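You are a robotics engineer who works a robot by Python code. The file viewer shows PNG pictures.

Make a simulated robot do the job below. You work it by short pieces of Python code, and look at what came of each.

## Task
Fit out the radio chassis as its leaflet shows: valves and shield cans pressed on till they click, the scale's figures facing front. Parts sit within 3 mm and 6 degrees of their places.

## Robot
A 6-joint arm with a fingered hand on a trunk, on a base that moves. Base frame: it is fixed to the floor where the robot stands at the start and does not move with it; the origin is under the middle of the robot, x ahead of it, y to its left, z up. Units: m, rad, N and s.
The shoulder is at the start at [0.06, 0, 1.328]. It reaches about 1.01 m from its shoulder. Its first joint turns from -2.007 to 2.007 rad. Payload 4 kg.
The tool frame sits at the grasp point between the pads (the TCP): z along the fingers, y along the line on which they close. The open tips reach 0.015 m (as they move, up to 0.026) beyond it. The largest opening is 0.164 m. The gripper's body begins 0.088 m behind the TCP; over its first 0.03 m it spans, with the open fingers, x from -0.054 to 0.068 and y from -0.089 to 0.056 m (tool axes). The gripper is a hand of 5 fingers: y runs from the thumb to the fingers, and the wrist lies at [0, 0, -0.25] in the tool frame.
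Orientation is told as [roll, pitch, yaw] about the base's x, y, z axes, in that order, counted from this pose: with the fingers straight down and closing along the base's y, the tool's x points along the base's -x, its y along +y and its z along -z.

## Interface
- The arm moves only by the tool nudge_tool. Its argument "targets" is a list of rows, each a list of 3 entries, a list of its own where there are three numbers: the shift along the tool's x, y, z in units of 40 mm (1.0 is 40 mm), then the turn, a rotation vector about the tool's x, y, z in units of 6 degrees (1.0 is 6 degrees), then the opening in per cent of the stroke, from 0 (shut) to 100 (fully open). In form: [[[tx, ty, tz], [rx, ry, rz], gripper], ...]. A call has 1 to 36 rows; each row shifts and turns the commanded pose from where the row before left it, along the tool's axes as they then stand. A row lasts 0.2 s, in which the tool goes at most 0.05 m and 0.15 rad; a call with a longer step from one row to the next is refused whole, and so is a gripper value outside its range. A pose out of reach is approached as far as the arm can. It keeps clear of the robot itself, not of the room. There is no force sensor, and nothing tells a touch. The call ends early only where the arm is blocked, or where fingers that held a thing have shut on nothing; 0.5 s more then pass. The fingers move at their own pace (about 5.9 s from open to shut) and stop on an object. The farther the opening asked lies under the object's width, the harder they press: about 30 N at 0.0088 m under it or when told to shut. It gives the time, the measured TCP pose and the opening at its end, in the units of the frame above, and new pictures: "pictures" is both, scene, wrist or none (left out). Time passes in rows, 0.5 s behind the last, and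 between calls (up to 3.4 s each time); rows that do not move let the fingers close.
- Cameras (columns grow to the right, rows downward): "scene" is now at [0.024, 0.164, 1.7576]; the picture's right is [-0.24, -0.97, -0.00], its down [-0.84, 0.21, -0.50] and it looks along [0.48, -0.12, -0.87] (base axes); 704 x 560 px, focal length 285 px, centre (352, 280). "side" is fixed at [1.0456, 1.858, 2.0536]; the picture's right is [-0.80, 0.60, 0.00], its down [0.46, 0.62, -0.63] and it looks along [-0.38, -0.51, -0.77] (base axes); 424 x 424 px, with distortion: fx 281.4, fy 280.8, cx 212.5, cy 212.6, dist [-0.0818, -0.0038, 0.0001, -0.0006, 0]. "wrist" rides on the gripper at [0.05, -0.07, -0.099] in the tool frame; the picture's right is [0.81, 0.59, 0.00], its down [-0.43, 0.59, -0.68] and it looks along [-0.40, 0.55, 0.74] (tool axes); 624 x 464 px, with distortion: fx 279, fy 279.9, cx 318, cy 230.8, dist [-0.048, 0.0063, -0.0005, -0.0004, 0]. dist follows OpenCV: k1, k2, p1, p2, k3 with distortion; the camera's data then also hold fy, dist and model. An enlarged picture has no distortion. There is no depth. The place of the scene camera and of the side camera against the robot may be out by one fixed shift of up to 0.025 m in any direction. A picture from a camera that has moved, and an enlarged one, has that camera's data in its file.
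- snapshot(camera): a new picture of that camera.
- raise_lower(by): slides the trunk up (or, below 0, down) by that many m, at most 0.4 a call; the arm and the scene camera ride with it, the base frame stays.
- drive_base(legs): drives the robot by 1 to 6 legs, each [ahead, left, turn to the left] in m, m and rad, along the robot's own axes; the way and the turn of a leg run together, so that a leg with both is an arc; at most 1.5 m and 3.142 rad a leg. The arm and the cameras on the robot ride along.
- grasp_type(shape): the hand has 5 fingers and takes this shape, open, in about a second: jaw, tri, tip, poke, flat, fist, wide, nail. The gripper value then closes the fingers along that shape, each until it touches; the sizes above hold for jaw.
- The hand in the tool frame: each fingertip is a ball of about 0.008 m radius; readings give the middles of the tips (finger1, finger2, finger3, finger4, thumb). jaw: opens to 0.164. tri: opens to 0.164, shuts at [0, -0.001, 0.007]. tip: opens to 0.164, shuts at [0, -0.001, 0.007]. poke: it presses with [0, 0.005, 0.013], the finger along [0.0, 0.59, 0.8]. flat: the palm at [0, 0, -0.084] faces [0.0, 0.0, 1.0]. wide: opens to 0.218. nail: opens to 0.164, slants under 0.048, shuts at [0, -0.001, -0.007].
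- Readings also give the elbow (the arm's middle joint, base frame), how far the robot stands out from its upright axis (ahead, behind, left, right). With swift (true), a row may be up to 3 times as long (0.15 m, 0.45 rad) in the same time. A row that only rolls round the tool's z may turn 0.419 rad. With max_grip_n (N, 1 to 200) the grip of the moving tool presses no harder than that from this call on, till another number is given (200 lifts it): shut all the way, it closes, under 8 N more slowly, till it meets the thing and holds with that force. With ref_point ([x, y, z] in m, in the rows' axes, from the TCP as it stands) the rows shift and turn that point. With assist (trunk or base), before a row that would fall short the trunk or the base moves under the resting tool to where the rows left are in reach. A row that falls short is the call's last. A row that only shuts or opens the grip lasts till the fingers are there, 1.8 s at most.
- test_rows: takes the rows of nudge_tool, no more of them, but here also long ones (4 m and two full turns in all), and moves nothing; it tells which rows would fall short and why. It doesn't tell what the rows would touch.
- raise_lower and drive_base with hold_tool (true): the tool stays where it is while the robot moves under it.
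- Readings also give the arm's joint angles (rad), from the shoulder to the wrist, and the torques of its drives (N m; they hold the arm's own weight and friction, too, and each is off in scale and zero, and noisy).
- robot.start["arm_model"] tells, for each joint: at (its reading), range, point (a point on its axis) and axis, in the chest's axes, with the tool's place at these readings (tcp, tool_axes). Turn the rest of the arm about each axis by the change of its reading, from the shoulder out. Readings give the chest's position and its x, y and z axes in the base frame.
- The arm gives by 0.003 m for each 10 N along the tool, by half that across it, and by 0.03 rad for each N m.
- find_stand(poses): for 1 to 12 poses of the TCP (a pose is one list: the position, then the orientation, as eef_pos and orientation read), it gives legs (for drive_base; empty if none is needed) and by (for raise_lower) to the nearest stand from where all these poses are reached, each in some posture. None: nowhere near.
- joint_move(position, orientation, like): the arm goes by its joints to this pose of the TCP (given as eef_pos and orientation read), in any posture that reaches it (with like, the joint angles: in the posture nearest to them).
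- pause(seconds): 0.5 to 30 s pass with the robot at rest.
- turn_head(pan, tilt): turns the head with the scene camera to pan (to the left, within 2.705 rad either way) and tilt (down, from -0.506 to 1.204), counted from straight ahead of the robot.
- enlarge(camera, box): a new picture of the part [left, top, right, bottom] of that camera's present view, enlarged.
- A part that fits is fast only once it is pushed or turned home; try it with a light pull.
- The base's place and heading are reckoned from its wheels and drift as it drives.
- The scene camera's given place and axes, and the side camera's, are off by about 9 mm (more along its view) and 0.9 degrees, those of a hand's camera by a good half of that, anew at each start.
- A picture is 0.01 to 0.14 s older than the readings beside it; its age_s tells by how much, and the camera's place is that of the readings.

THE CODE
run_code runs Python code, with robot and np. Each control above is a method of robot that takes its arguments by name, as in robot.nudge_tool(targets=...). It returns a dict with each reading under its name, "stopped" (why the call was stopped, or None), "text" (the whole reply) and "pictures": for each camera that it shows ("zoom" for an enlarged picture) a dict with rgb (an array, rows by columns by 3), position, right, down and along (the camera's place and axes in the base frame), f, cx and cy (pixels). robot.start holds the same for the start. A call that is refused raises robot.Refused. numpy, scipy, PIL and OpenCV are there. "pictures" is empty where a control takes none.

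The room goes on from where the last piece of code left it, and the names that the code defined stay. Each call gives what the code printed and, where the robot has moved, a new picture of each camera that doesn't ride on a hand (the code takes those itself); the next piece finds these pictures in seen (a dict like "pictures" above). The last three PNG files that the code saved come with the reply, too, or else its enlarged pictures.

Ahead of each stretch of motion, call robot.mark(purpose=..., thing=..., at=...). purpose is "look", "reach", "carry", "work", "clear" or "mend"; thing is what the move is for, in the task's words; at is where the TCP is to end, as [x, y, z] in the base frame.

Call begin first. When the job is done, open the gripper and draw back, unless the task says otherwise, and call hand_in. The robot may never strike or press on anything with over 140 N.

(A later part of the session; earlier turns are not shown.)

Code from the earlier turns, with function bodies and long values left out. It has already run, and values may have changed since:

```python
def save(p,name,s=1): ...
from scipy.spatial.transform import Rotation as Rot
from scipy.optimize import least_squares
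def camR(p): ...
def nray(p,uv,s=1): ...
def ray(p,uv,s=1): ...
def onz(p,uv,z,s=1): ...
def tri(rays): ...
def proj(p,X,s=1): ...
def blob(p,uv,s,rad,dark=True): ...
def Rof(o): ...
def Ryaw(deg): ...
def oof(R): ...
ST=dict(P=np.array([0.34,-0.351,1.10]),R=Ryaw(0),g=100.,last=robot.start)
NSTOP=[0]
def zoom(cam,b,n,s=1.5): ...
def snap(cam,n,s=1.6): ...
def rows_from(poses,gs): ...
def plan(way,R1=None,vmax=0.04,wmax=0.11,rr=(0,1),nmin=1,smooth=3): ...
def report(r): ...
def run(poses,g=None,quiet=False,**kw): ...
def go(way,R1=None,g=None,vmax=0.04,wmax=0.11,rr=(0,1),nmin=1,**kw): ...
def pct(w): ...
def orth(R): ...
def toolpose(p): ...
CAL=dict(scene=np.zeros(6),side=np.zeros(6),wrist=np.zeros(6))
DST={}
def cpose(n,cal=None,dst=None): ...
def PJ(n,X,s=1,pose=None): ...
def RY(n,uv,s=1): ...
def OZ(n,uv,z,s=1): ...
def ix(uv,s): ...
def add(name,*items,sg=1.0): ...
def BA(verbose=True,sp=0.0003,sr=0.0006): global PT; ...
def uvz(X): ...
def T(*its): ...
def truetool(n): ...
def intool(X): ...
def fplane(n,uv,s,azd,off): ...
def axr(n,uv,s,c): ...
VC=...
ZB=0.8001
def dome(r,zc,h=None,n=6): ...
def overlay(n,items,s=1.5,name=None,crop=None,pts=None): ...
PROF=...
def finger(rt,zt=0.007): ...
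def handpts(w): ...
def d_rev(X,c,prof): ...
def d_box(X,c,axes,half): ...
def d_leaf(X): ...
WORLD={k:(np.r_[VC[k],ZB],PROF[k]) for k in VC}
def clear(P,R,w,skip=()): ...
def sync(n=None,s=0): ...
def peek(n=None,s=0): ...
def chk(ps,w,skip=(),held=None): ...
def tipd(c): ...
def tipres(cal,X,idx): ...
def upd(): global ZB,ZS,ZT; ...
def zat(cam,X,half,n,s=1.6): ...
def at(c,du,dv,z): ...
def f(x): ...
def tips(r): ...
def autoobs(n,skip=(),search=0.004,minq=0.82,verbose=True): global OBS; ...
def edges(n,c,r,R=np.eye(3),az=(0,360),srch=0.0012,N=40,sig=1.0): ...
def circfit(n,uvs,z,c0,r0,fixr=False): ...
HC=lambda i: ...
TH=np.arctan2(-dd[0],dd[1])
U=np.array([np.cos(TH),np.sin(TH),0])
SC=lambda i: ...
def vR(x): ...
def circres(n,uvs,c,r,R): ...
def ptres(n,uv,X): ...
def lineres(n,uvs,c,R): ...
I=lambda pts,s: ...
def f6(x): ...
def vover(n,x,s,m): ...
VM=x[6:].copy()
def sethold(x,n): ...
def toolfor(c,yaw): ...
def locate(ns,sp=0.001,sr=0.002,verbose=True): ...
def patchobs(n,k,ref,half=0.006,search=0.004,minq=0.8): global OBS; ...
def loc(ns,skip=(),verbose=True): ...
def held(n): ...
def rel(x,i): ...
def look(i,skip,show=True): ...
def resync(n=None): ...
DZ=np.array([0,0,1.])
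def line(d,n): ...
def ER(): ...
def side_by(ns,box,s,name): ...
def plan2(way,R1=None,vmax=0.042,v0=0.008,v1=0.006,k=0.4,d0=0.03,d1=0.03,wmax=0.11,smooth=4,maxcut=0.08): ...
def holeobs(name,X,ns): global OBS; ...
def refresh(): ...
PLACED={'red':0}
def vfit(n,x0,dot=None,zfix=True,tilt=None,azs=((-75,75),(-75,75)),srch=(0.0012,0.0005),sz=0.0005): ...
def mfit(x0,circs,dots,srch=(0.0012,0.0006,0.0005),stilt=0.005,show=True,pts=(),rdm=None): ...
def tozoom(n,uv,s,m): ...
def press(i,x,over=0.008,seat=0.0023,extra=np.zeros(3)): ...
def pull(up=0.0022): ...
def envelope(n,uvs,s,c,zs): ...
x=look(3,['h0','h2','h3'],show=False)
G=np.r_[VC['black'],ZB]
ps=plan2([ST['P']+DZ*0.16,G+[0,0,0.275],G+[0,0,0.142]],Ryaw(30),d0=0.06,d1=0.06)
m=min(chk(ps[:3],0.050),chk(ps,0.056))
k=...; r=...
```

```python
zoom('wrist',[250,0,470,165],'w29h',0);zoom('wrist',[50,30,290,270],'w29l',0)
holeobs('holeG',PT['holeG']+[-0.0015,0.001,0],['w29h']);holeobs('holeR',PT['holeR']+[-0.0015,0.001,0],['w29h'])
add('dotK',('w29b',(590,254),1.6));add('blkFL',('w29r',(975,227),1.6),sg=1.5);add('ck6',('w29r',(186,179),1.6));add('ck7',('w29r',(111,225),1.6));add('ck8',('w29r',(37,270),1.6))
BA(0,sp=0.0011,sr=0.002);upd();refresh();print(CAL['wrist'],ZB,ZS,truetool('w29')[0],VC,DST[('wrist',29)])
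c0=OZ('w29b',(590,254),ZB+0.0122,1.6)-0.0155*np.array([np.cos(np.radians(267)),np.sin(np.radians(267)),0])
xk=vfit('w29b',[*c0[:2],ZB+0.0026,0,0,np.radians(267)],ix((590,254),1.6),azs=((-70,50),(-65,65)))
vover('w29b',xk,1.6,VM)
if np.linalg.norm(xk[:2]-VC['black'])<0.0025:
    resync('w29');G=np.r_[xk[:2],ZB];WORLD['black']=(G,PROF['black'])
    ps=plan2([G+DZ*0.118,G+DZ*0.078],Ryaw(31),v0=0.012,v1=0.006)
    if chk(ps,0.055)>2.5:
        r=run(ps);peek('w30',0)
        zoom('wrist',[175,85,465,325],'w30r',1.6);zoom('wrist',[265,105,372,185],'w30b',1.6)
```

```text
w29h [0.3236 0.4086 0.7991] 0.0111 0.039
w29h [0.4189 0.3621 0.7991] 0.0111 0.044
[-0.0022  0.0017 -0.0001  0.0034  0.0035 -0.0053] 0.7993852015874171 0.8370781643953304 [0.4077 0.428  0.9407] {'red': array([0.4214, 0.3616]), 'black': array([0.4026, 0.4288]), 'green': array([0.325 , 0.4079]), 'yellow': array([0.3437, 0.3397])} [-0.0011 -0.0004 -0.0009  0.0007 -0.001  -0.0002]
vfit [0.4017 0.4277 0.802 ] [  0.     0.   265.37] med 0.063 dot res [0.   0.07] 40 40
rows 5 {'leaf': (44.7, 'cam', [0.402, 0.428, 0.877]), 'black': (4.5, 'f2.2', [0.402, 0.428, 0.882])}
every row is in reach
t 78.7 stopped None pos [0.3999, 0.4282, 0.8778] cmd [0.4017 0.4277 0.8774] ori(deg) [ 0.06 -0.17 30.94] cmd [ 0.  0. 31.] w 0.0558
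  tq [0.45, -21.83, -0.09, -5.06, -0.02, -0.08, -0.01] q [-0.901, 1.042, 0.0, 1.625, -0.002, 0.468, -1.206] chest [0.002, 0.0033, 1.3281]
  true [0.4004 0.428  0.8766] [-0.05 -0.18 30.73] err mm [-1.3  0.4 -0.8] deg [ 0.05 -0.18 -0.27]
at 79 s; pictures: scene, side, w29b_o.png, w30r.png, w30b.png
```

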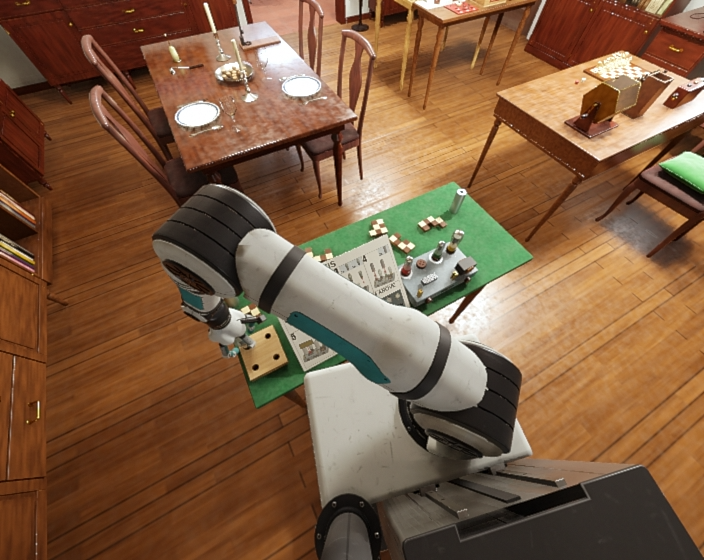

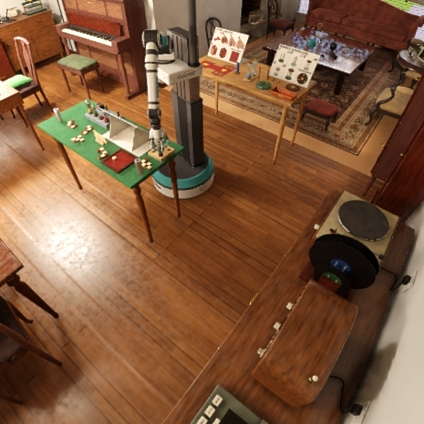

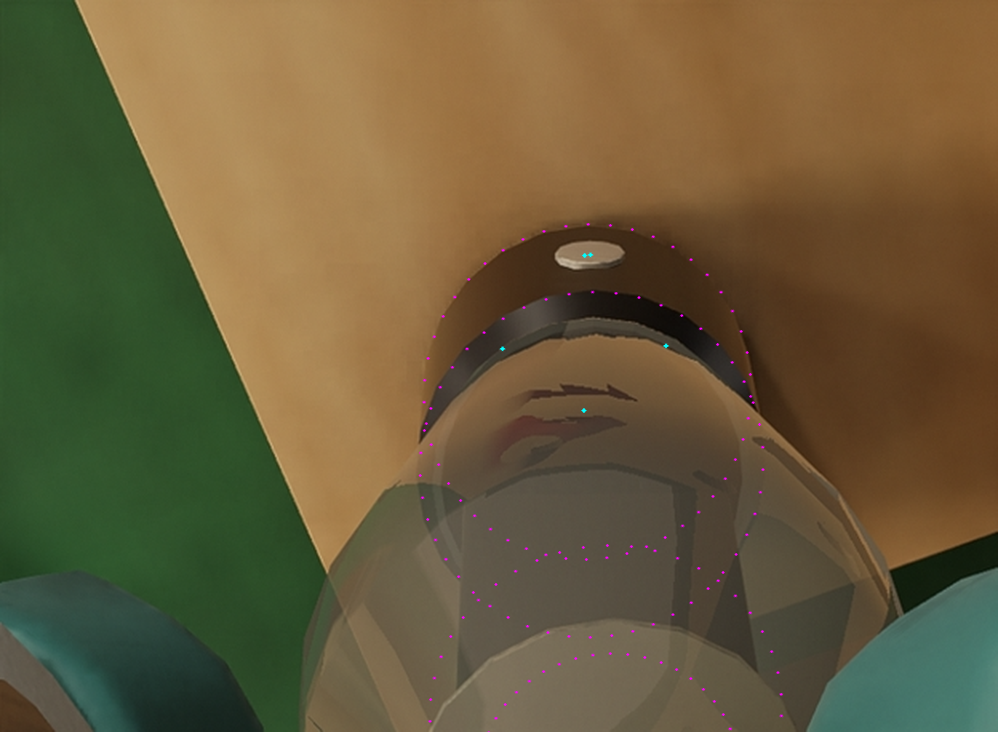

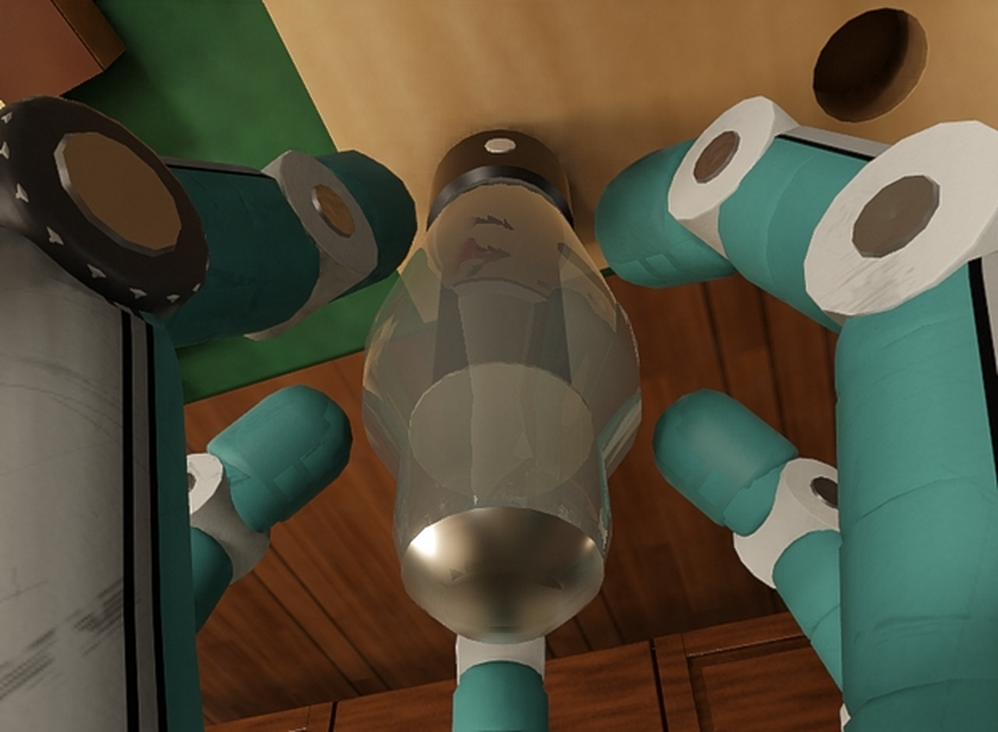

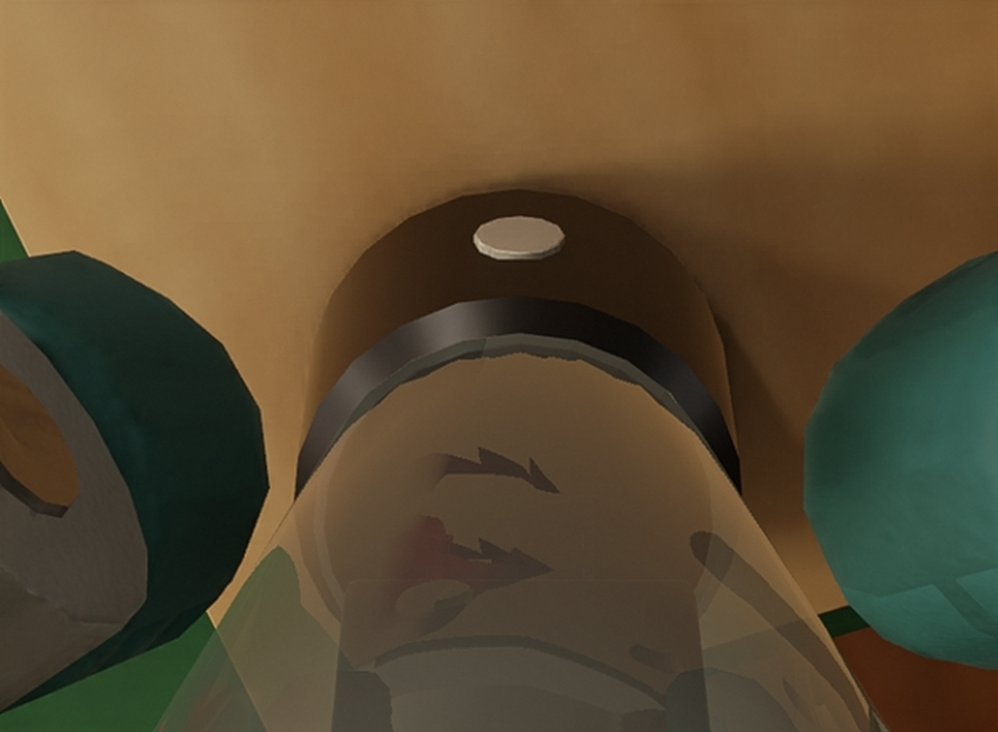

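```python
holeobs('holeG',PT['holeG'],['w30r']);add('dotK',('w30b',(519,236),1.6));add('ck6',('w30r',(104,68),1.6));locate(['w30r','w30b'])
P,R=truetool('w30');print(P,np.degrees(oof(R)));resync('w30')
xk=vfit('w30b',xk,ix((519,236),1.6),azs=((-70,60),(-65,65)));print(xk[:3]-P,P[2]-ZB)
zs=np.arange(0.05,0.09,0.003)
print(zs);print(envelope('w30r',[(427,228),(399,274),(375,320),(363,354),(362,390),(363,425),(374,452),(385,468),(397,480)],1.6,xk,zs));print(envelope('w30r',[(574,228),(602,273),(627,318),(639,352),(641,390),(641,420),(630,448),(620,465),(608,478)],1.6,xk,zs))
capK=I([(400,568),(412,541),(445,517),(502,506),(558,516),(592,540),(605,568)],1.6)
s=least_squares(lambda y:circres('w30r',capK,xk[:3]+DZ*y[1],y[0],np.eye(3))*1000,[0.013,0.105],x_scale=0.001);print(s.x,s.fun.round(2));CAPK=s.x
```

```text
w30r [0.3238 0.4075 0.7995] 0.011 0.051
('wrist', 30) 3 [-0.0008  0.0001 -0.0004  0.     -0.     -0.0023] res 0.37 0.77
[0.4012 0.4277 0.877 ] [-0.1044 -0.2543 30.8313]
vfit [0.4017 0.4276 0.802 ] [  0.    -0.   265.25] med 0.078 dot res [-0.    0.26] 40 40
[ 0.0004 -0.0001 -0.075 ] 0.07761575561744005
[0.05  0.053 0.056 0.059 0.062 0.065 0.068 0.071 0.074 0.077 0.08  0.083 0.086 0.089]
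[0.0196 0.0201 0.0207 0.0215 0.0219 0.0221 0.0225 0.0226 0.0221 0.0218 0.021  0.019  0.0172 0.0159]
[0.0197 0.0202 0.0209 0.0216 0.0221 0.0224 0.0228 0.0229 0.0224 0.0221 0.0212 0.0193 0.0176 0.0163]
[0.0131 0.1073] [-0.18 -0.21 -0.07 -0.    0.15  0.11  0.22]
at 79 s; pictures: none, as the robot has not moved
```

```python
r=run([(P,R)],0.,max_grip_n=20);tips(r)
zoom('wrist',[175,85,465,325],'w31r',1.6);zoom('wrist',[265,105,372,185],'w31b',0)
```

```text
t 80.2 stopped None pos [0.4001, 0.4277, 0.8774] cmd [0.4012 0.4277 0.877 ] ori(deg) [ 0.06 -0.17 30.83] cmd [-0.1  -0.25 30.83] w 0.0413
  tq [0.23, -22.56, -0.2, -5.06, -0.01, -0.07, 0.02] q [-0.901, 1.042, 0.0, 1.627, -0.002, 0.468, -1.208] chest [0.0021, 0.0033, 1.328]
  tips r [27.  27.  27.7 27.5 27.4] z [7.1 6.3 5.8 6.4 4.8]
at 80 s; pictures: scene, side, w31r.png
```

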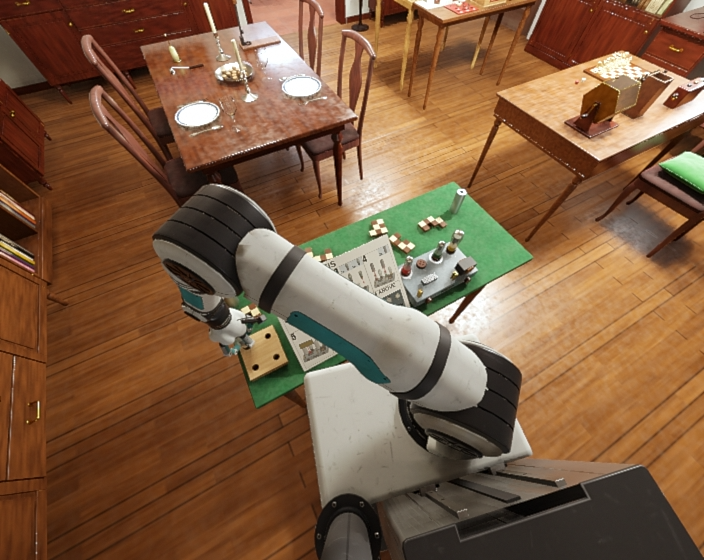

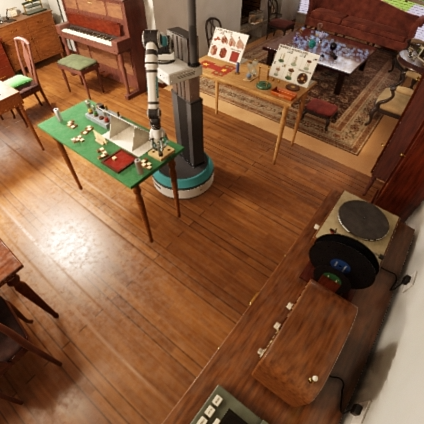

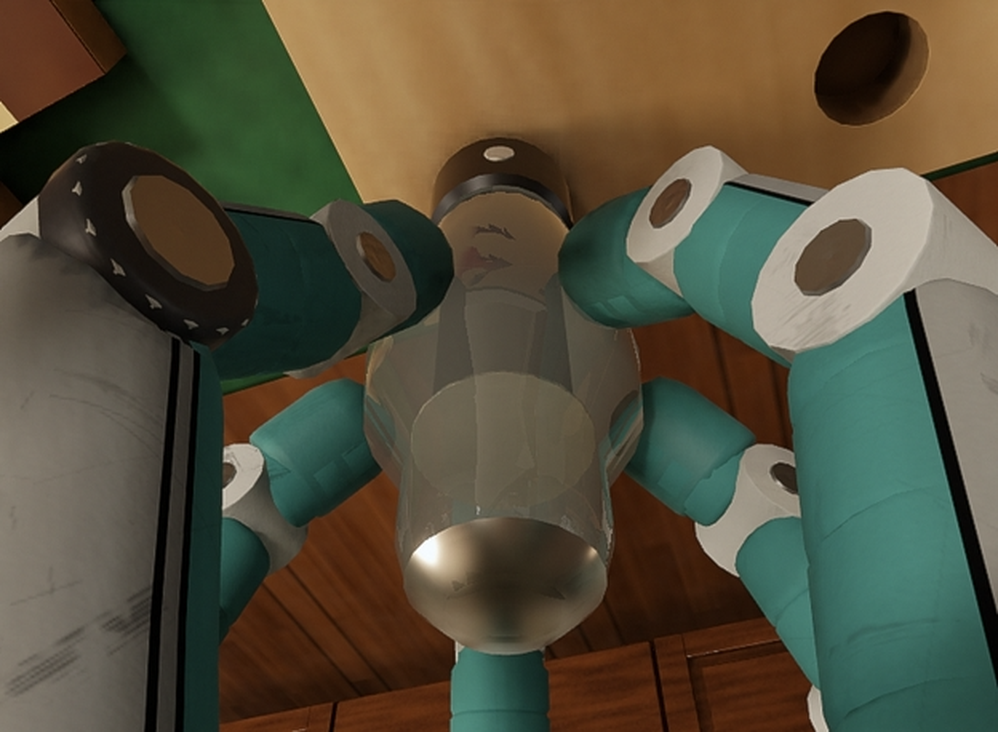

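```python
del WORLD['black']
yaw=30.83+np.degrees(TH)+180-266;S=SC(1)
ps=plan2([ST['P']+DZ*0.245,S+DZ*0.285,S+DZ*(0.074+0.0142+0.014)],Ryaw(yaw),d0=0.12,d1=0.09,v0=0.006,maxcut=0.09)
if chk(ps,0.041,held=(0.093,0.022))>8:
    robot.mark(purpose='carry',thing='black valve',at=(S+DZ*0.076).tolist())
    r=run(ps);tips(r)
    ST['hp']=np.array([-0.0005,0.0005,0.074]);ST['hR']=ST['R'].T@Rot.from_euler('z',TH+np.pi).as_matrix()
    x=look(1,['h0','h2','h3','h11','h12','h13']);zoom('wrist',[175,85,465,325],f'w{NSTOP[0]}r',0);print(NSTOP)
```

```text
rows 31 {'leaf': (46.4, 'cam', [0.401, 0.428, 0.879]), 'held-leaf': (45.7, '', [0.43, 0.306, 1.122])}
every row is in reach
t 87.4 stopped None pos [0.5576, -0.2264, 0.9382] cmd [ 0.5568 -0.2296  0.9393] ori(deg) [ -0.11   0.23 -39.82] cmd [  0.     0.   -40.16] w 0.0414
  tq [-0.15, -21.97, -0.13, -5.2, -0.05, -0.1, 0.03] q [0.429, 0.908, 0.0, 1.684, 0.0, 0.55, -1.306] chest [0.0028, 0.0008, 1.3281]
  tips r [27.2 27.  27.8 28.  27.4] z [6.1 6.3 6.4 5.7 4.8]
('wrist', 32) 6 [-0.      0.     -0.0001 -0.0001  0.0008  0.0006] res 0.41 1.25
('scene', 32) 5 [-0.     -0.0001 -0.0001  0.0002 -0.      0.0006] res 0.19 0.32
base uvz mm [ 2.72  1.33 25.63] tip [ 2.65  1.35 11.46] tilt [0.01 0.28] yaw 0.31
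  tool [ 0.5588 -0.2277  0.9368] err mm [ 1.94  1.9  -2.56] deg [0.02 0.28 0.31]
[32]
at 87 s; pictures: scene, side, w32s_o.png, c32_o.png, s32_o.png
```

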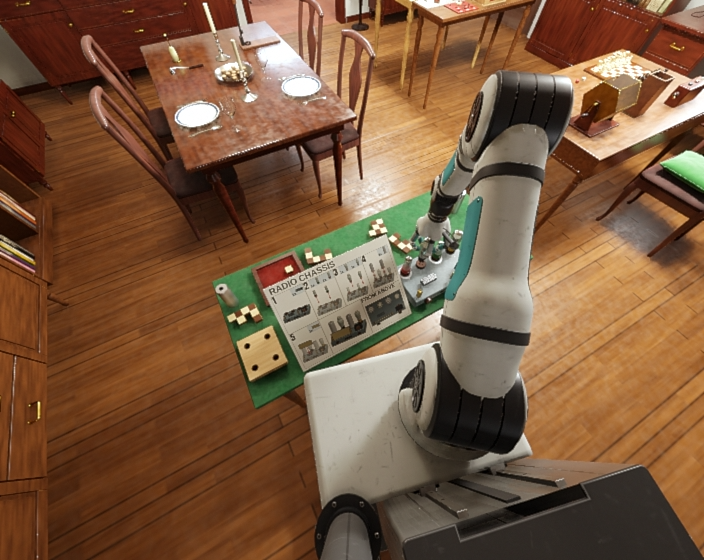

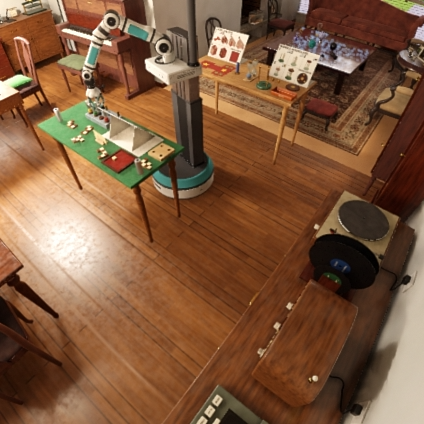

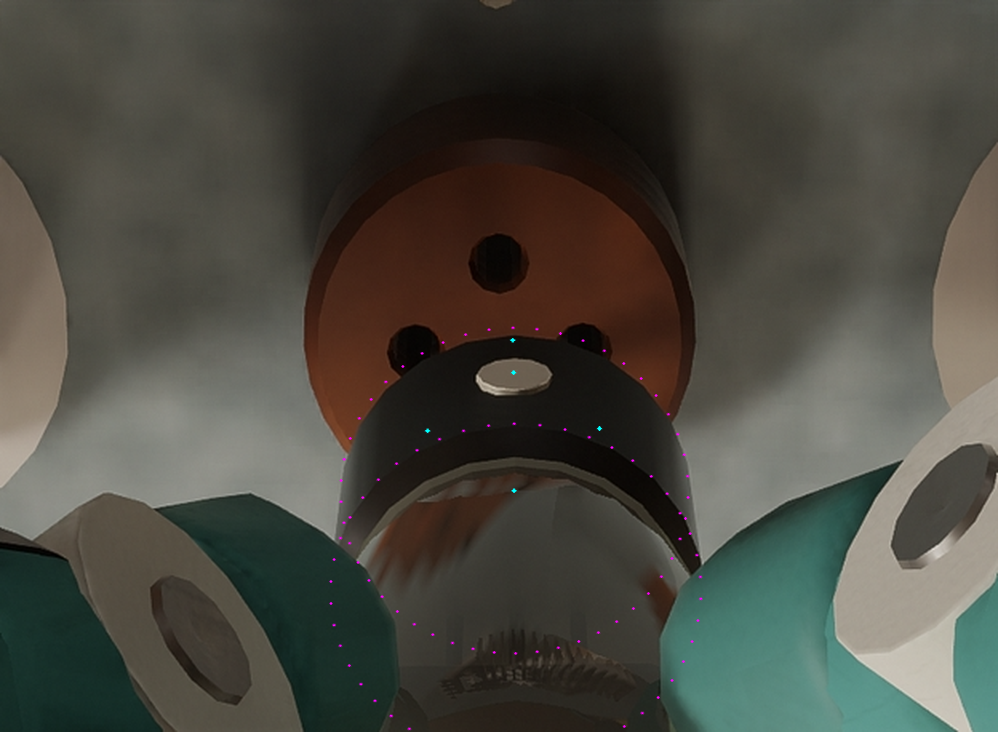

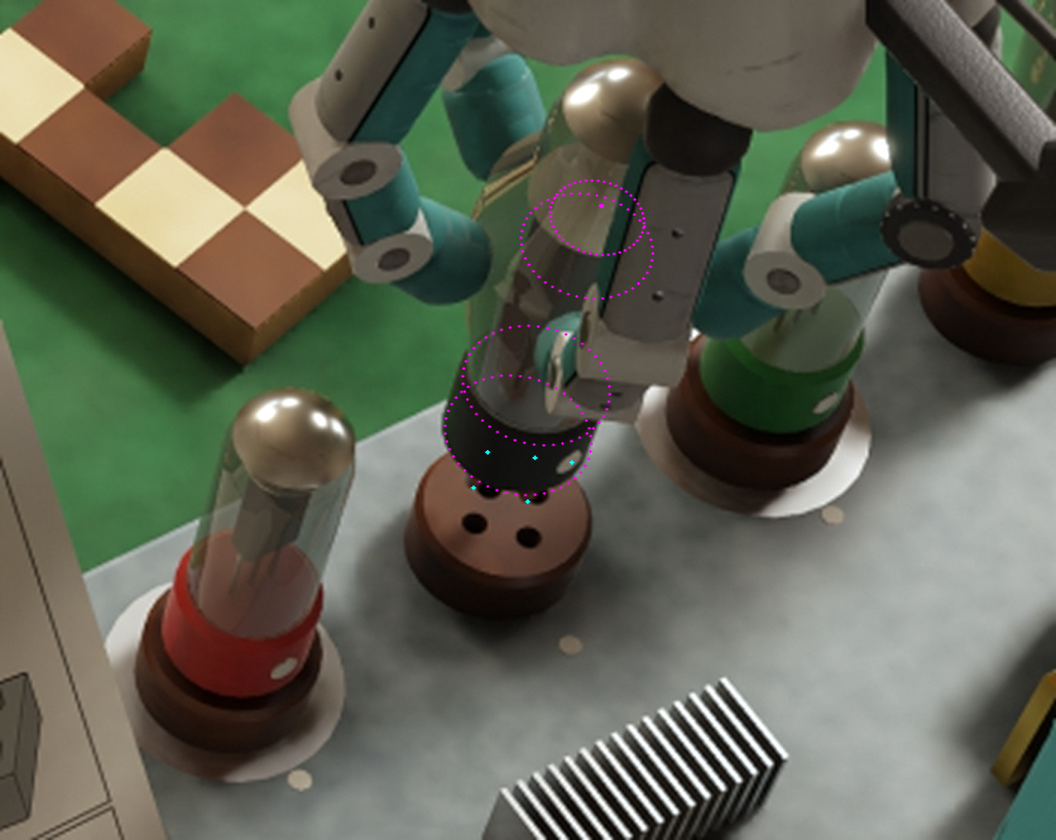

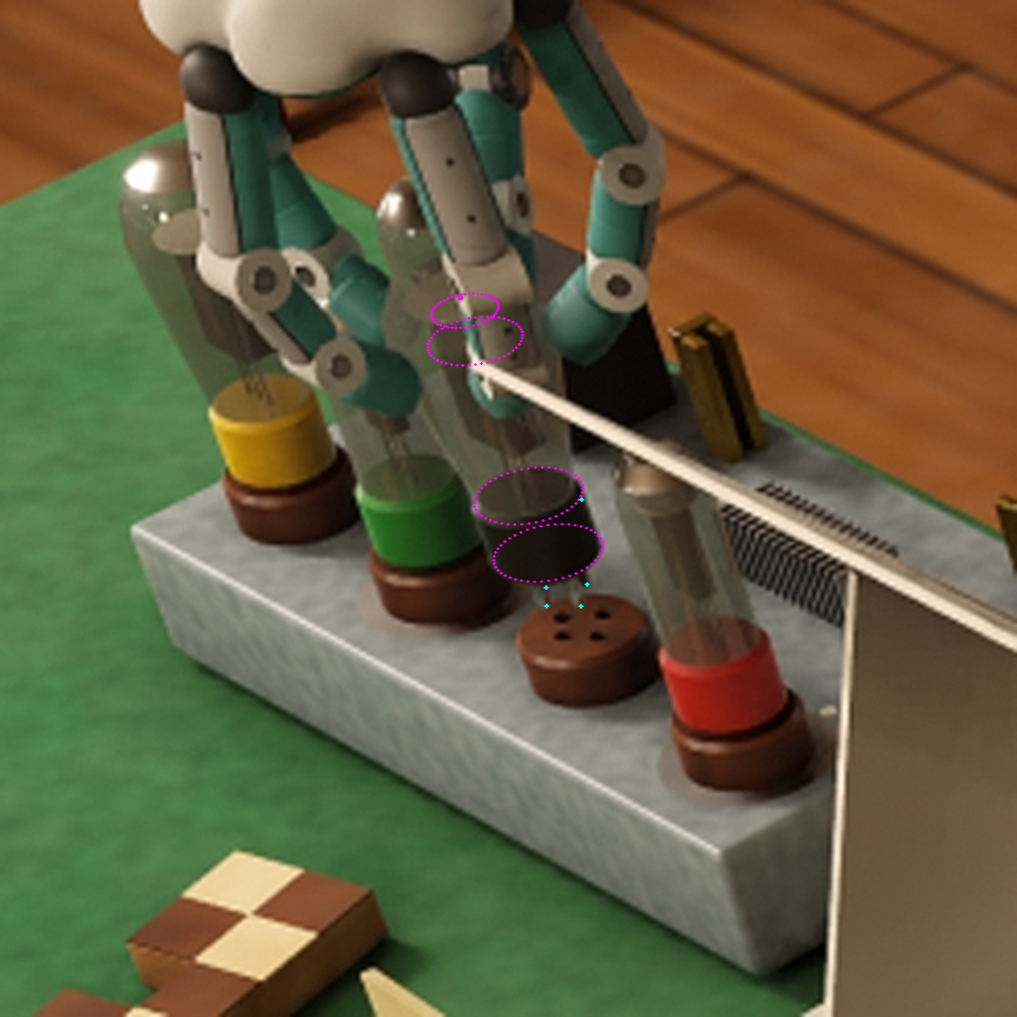

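```python
k=32
circs=[(f'w{k}s',VM[0],0,(-70,70),0.5),(f'w{k}s',VM[1],VM[2],(-60,60),0.3),(f'c{k}',VM[0],0,(-80,80),0.3),(f's{k}',VM[0],0,(-60,85),0.2),(f'w{k}r',CAPK[0],CAPK[1],(-70,70),0.3)]
x=mfit(held('w32a'),circs,[(f'w{k}s',ix((514,375),1.6),3),(f'c{k}',ix((568,461),1.5),1)]);rel(x,1)
P,R=truetool('w32a');print(R.T@(x[:3]-P),R.T@vR(x)[:,2])
if np.abs(x[3:5]).max()<0.04 and np.linalg.norm(x[:3]-held('w32a')[:3])<0.002:
    x[3:5]*=0.7;sethold(x,'w32a')
    Pt,Rt=toolfor(SC(1)+DZ*(0.0142+0.002),TH+np.pi)
    r=run(plan2([Pt],Rt,v0=0.006,v1=0.004));x=look(1,['h0','h1','h2','h3'])
```

```text
mfit [ 0.5598 -0.2273  0.8625] [  0.14   0.37 195.31] [(29, -0.05, 0.06), (30, 0.08, 0.08), (28, -0.05, 0.05), (20, 0.0, 0.06), (30, -0.02, 0.02), (2, 0.5, 0.5), (2, 0.05, 0.14)]
base uvz mm [ 3.39  1.43 25.34] tip [ 3.31  1.49 11.18] tilt [0.14 0.37] yaw 0.3
[-0.0008  0.0011  0.0743] [-0.0026 -0.0006 -1.    ]
t 88.3 stopped None pos [0.5539, -0.229, 0.9304] cmd [ 0.5555 -0.2298  0.9276] ori(deg) [ -0.11   0.11 -40.39] cmd [ -0.08  -0.04 -40.14] w 0.0414
  tq [-0.17, -21.48, -0.37, -5.14, -0.02, -0.1, 0.03] q [0.436, 0.923, 0.0, 1.686, 0.0, 0.534, -1.302] chest [0.0028, 0.0008, 1.3281]
('wrist', 33) 4 [-0.0003  0.0002  0.0004 -0.0003  0.0004  0.0011] res 0.28 0.65
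('scene', 33) 4 [-0.0001 -0.     -0.0002  0.0003 -0.0002  0.0006] res 0.22 0.38
base uvz mm [-1.31  0.1  16.96] tip [-1.35  0.16  2.79] tilt [0.19 0.2 ] yaw -0.19
  tool [ 0.5545 -0.2303  0.9284] err mm [-1.03 -0.48  0.76] deg [ 0.19  0.2  -0.19]
at 88 s; pictures: scene, side, w33s_o.png, c33_o.png, s33_o.png
```

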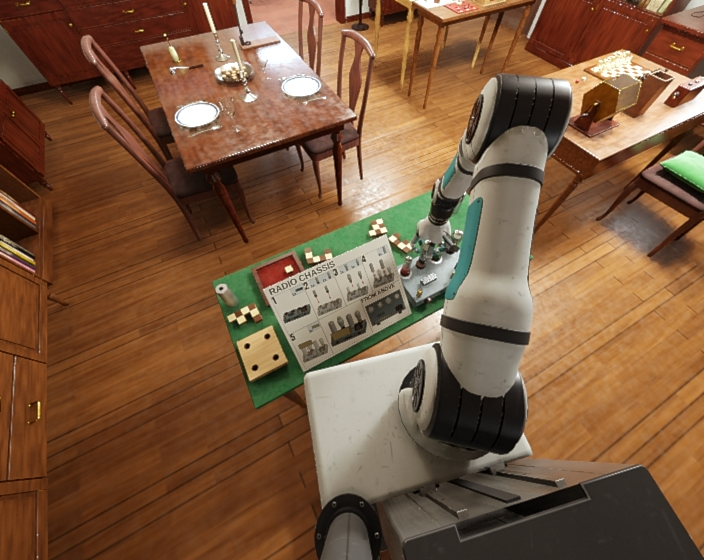

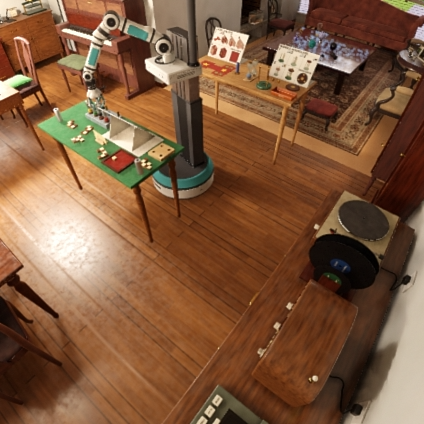

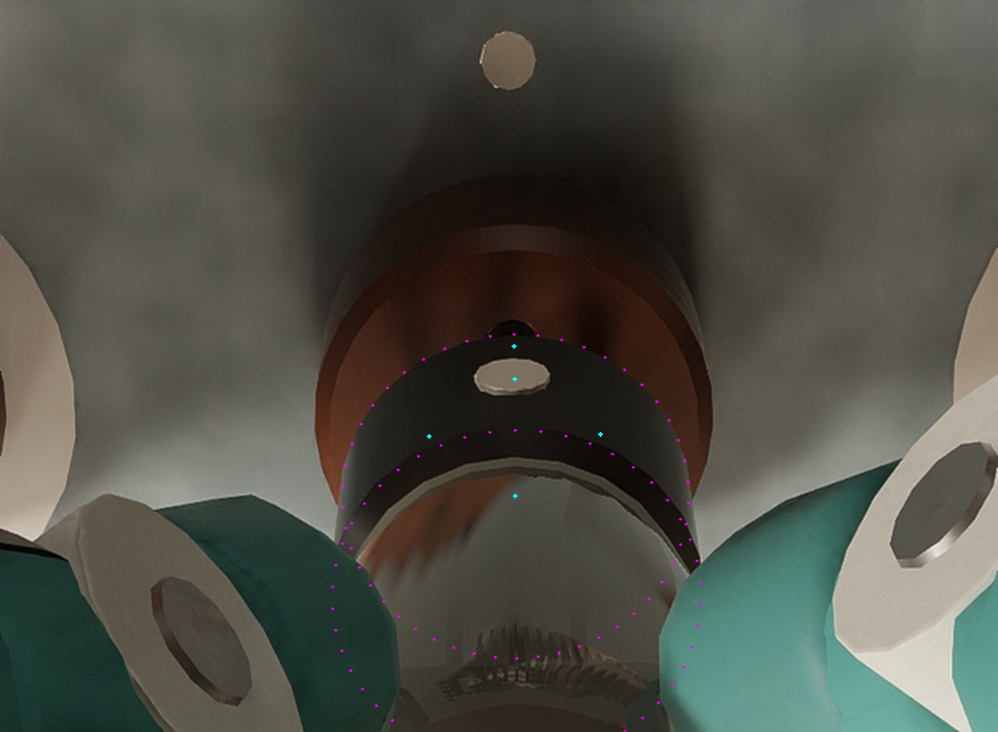

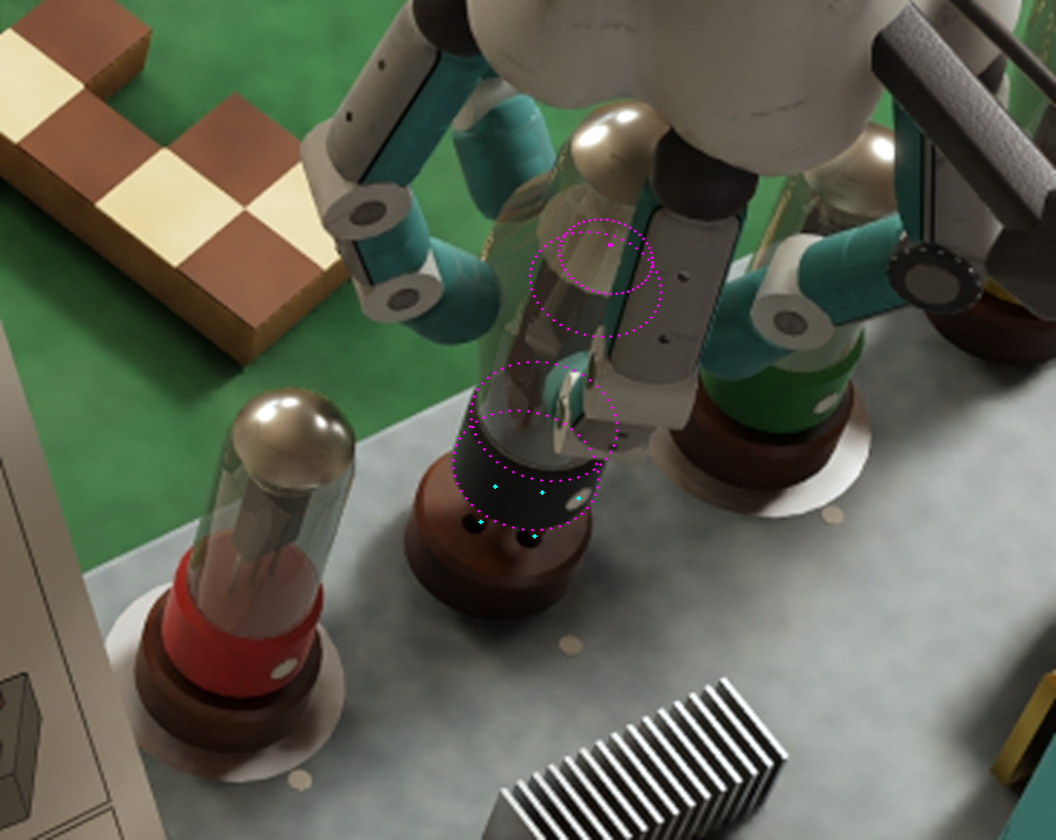

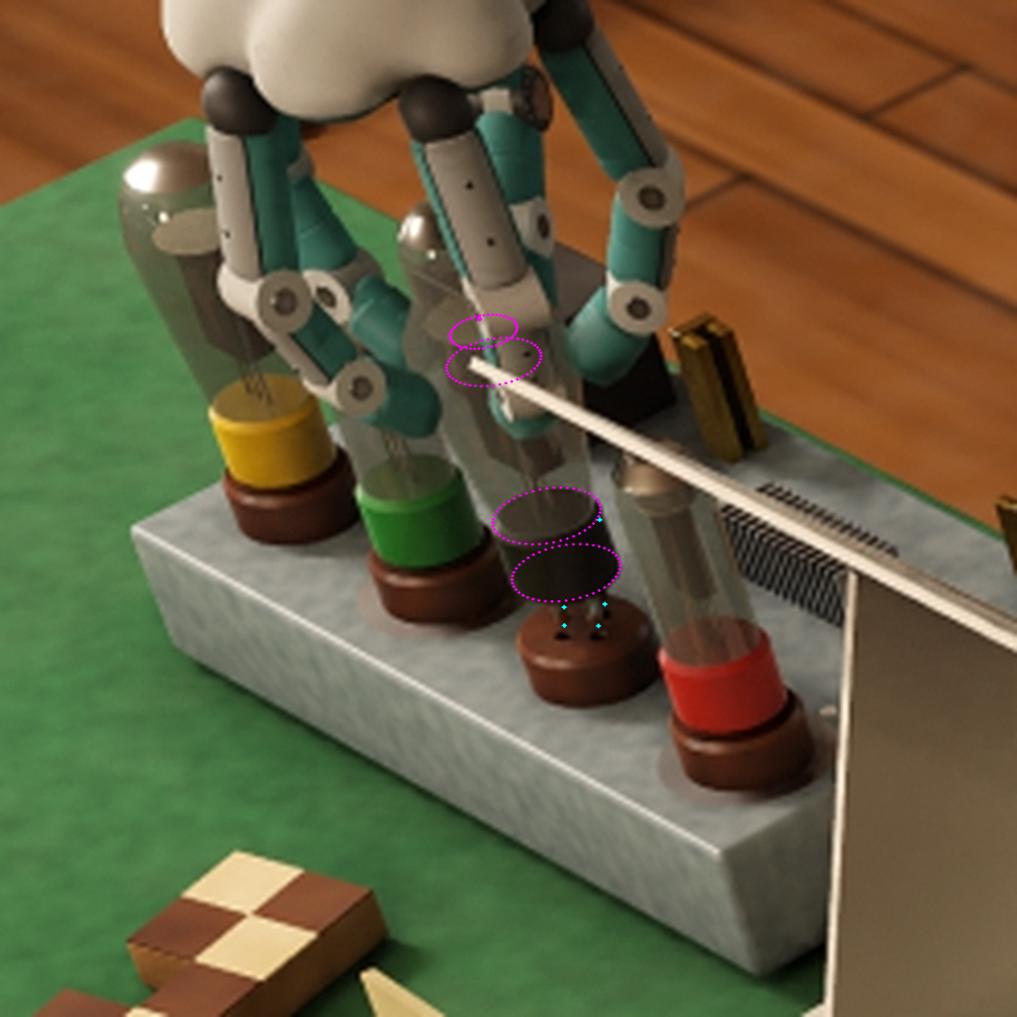

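```python
robot.mark(purpose='work',thing='black valve',at=(SC(1)+DZ*0.0766).tolist())
r=press(1,x,over=0.008,extra=-U*0.0001);tips(r);x=look(1,['h0','h1','h2','h3'])
```

```text
t 90.2 stopped None pos [0.5538, -0.2291, 0.9138] cmd [ 0.5549 -0.2297  0.9057] ori(deg) [  0.06  -0.11 -40.45] cmd [ -0.06   0.24 -40.33] w 0.0417
  tq [-0.2, -12.85, -0.56, -2.74, 0.03, -0.73, 0.04] q [0.435, 0.962, 0.0, 1.665, 0.0, 0.513, -1.302] chest [0.0008, 0.0002, 1.3279]
  tips r [27.2 27.  27.6 27.5 27.4] z [6.1 6.3 5.7 4.7 4.8]
('wrist', 34) 5 [-0.0002  0.0001  0.0004 -0.0002  0.0015  0.0011] res 0.4 0.76
('scene', 34) 3 [-0.      0.     -0.      0.     -0.     -0.0002] res 0.12 0.27
base uvz mm [-0.28 -0.05  1.94] tip [ -0.24  -0.02 -12.23] tilt [ 0.13 -0.12] yaw -0.2
  tool [ 0.5551 -0.2301  0.9134] err mm [ 0.26 -0.39  7.63] deg [-0.06 -0.32 -0.01]
at 90 s; pictures: scene, side, w34s_o.png, c34_o.png, s34_o.png
```

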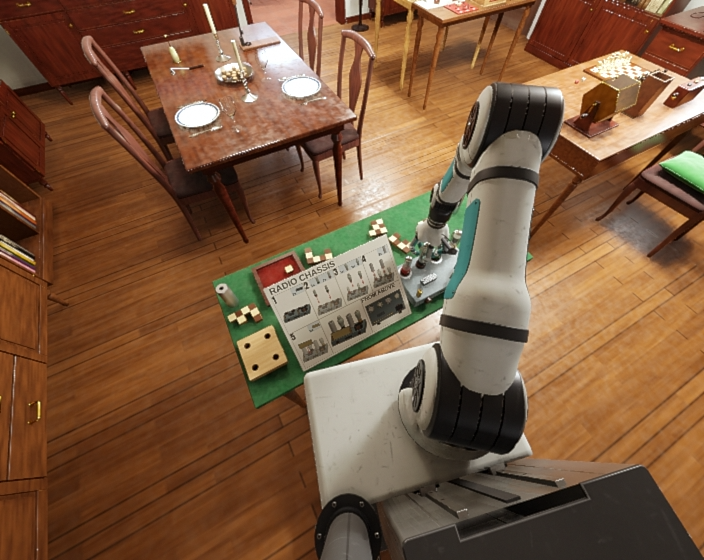

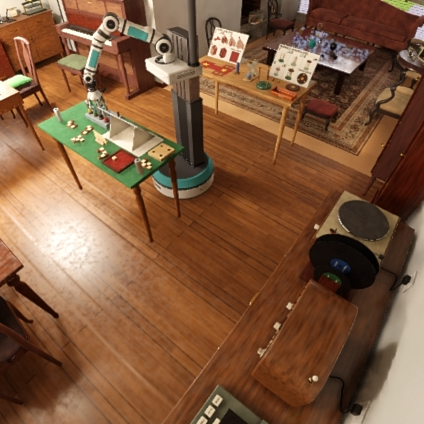

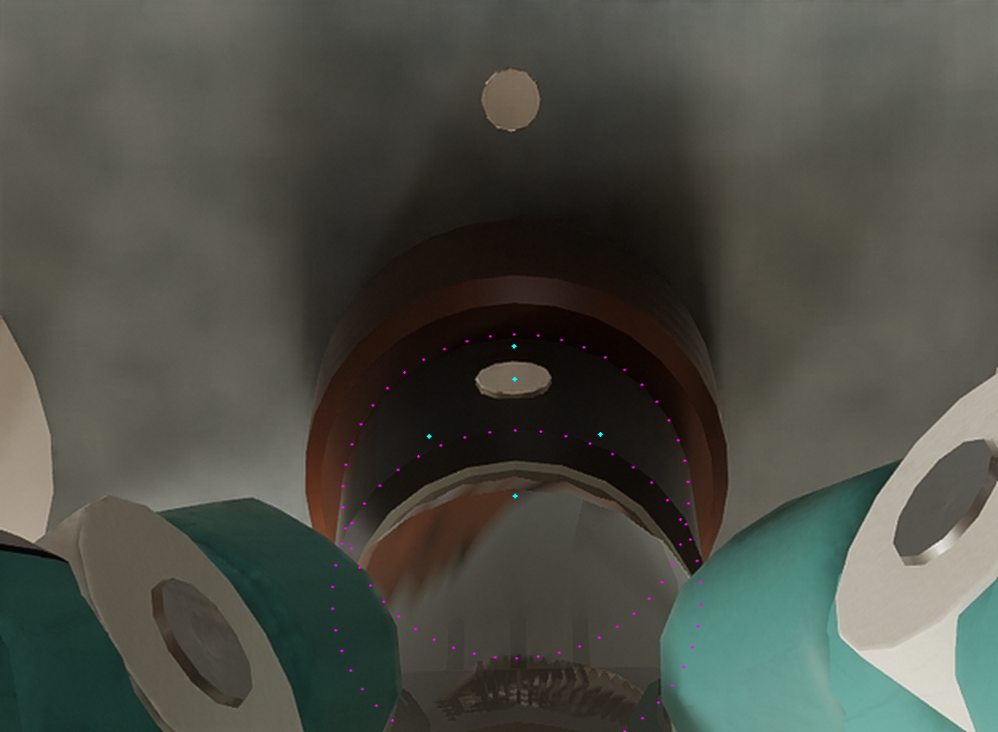

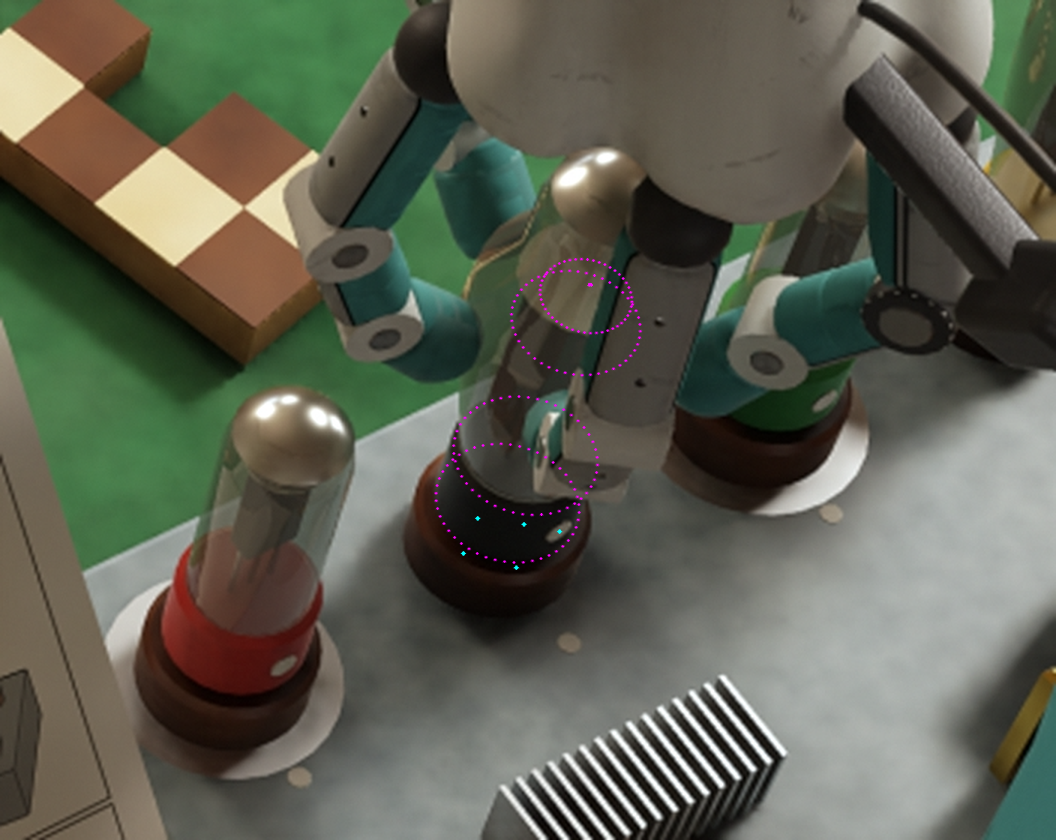

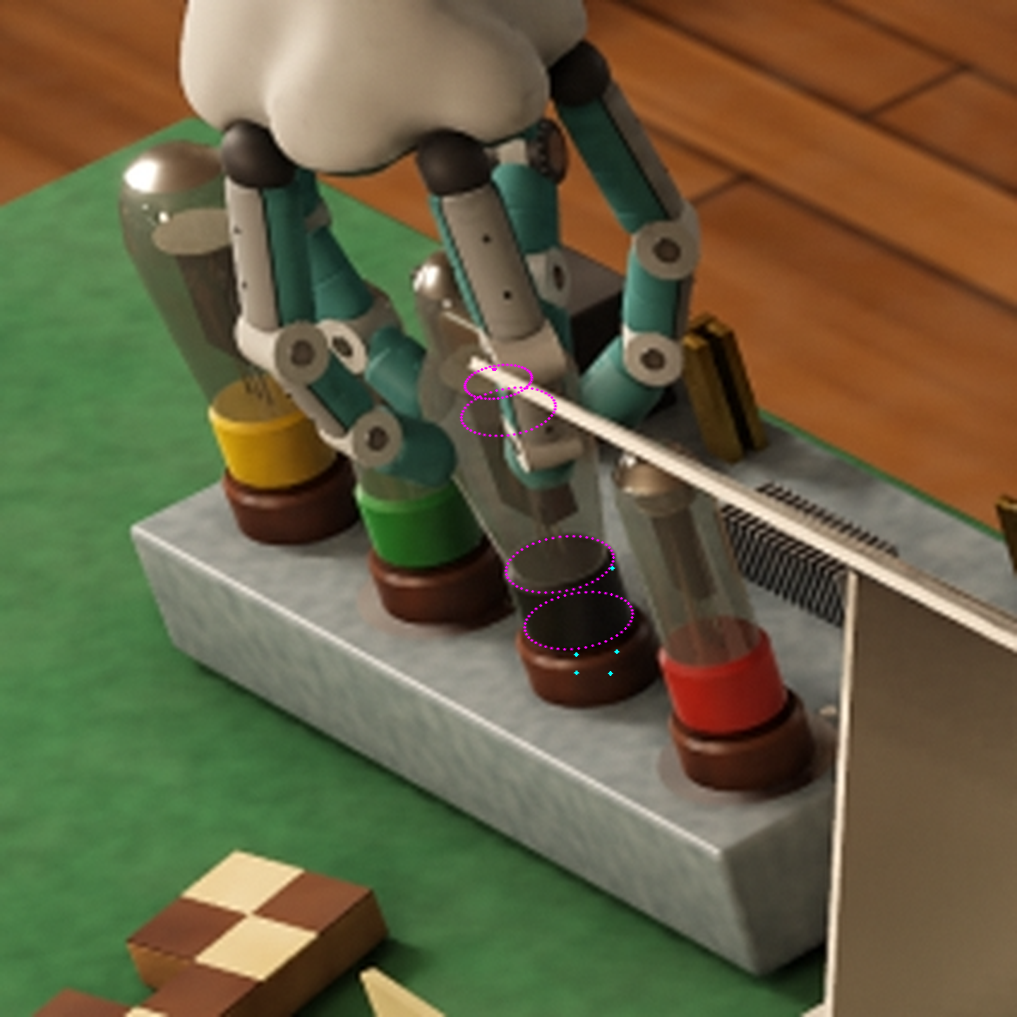

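```python
r=pull(0.0025);tips(r);x=look(1,['h0','h1','h2','h3'],show=False);k=NSTOP[0]
side_by([f'w{k-1}s',f'w{k}s'],(130,20,510,380),1.35,'cmp_w.png')
print(PT['canL'],PT['canR'],ZT)
print([axr('canR',uv,1.5,PT['canR'][:2]) for uv in [(447,226),(646,268),(375,400),(570,455),(302,585),(490,645)]])
print([axr('sc',uv,2.4,PT['canR'][:2]) for uv in [(247,372),(346,345),(352,592),(455,572)]])
print([axr('w2f',uv,1.6,PT['canL'][:2]) for uv in [(577,445),(597,700),(744,695),(720,560)]])
print([axr('w3',uv,1.6,PT['canL'][:2]) for uv in [(591,470),(617,620),(686,615)]])
CANP=[(0.0218,0),(0.0218,0.101),(0.0185,0.106),(0.0075,0.106),(0,0.106)];PLACED['black']=1;refresh()
overlay('canR',[WORLD['canR']],1.5);overlay('w2f',[WORLD['canL']],1.6)
```

```text
t 91.0 stopped None pos [0.5545, -0.2296, 0.9152] cmd [ 0.5557 -0.2301  0.9162] ori(deg) [ -0.06   0.11 -40.28] cmd [ -0.06   0.24 -40.33] w 0.0415
  tq [1.77, -24.47, -0.04, -6.01, -0.16, 0.05, 0.01] q [0.435, 0.955, 0.0, 1.672, 0.0, 0.515, -1.302] chest [0.0025, -0.0009, 1.328]
  tips r [26.9 27.  27.6 26.5 27.4] z [7.3 6.3 5.7 5.9 4.8]
('wrist', 35) 5 [-0.0004  0.0006  0.0001 -0.0004  0.0004  0.0004] res 0.4 0.92
('scene', 35) 3 [-0.      0.     -0.      0.      0.     -0.0001] res 0.12 0.22
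base uvz mm [-0.53  0.08  2.76] tip [ -0.55   0.13 -11.41] tilt [0.2  0.14] yaw -0.22
  tool [ 0.5552 -0.2301  0.9142] err mm [-0.55 -0.02 -2.04] deg [ 0.01 -0.06 -0.03]
[0.5875 0.4768 0.8855] [ 0.824  -0.4943  0.8855] 0.7793852015874171
[(0.0206, 0.8802), (-0.0197, 0.8852), (0.021, 0.8314), (-0.0212, 0.8335), (0.0207, 0.7758), (-0.0222, 0.7766)]
[(0.0199, 0.8821), (-0.0203, 0.8825), (0.0204, 0.7786), (-0.0216, 0.7749)]
[(-0.0211, 0.775), (-0.0208, 0.8791), (0.0202, 0.882), (0.0206, 0.8334)]
[(-0.0211, 0.7786), (-0.02, 0.8815), (0.0182, 0.8831)]
at 91 s; pictures: scene, side, cmp_w.png, canR_o.png, w2f_o.png
```

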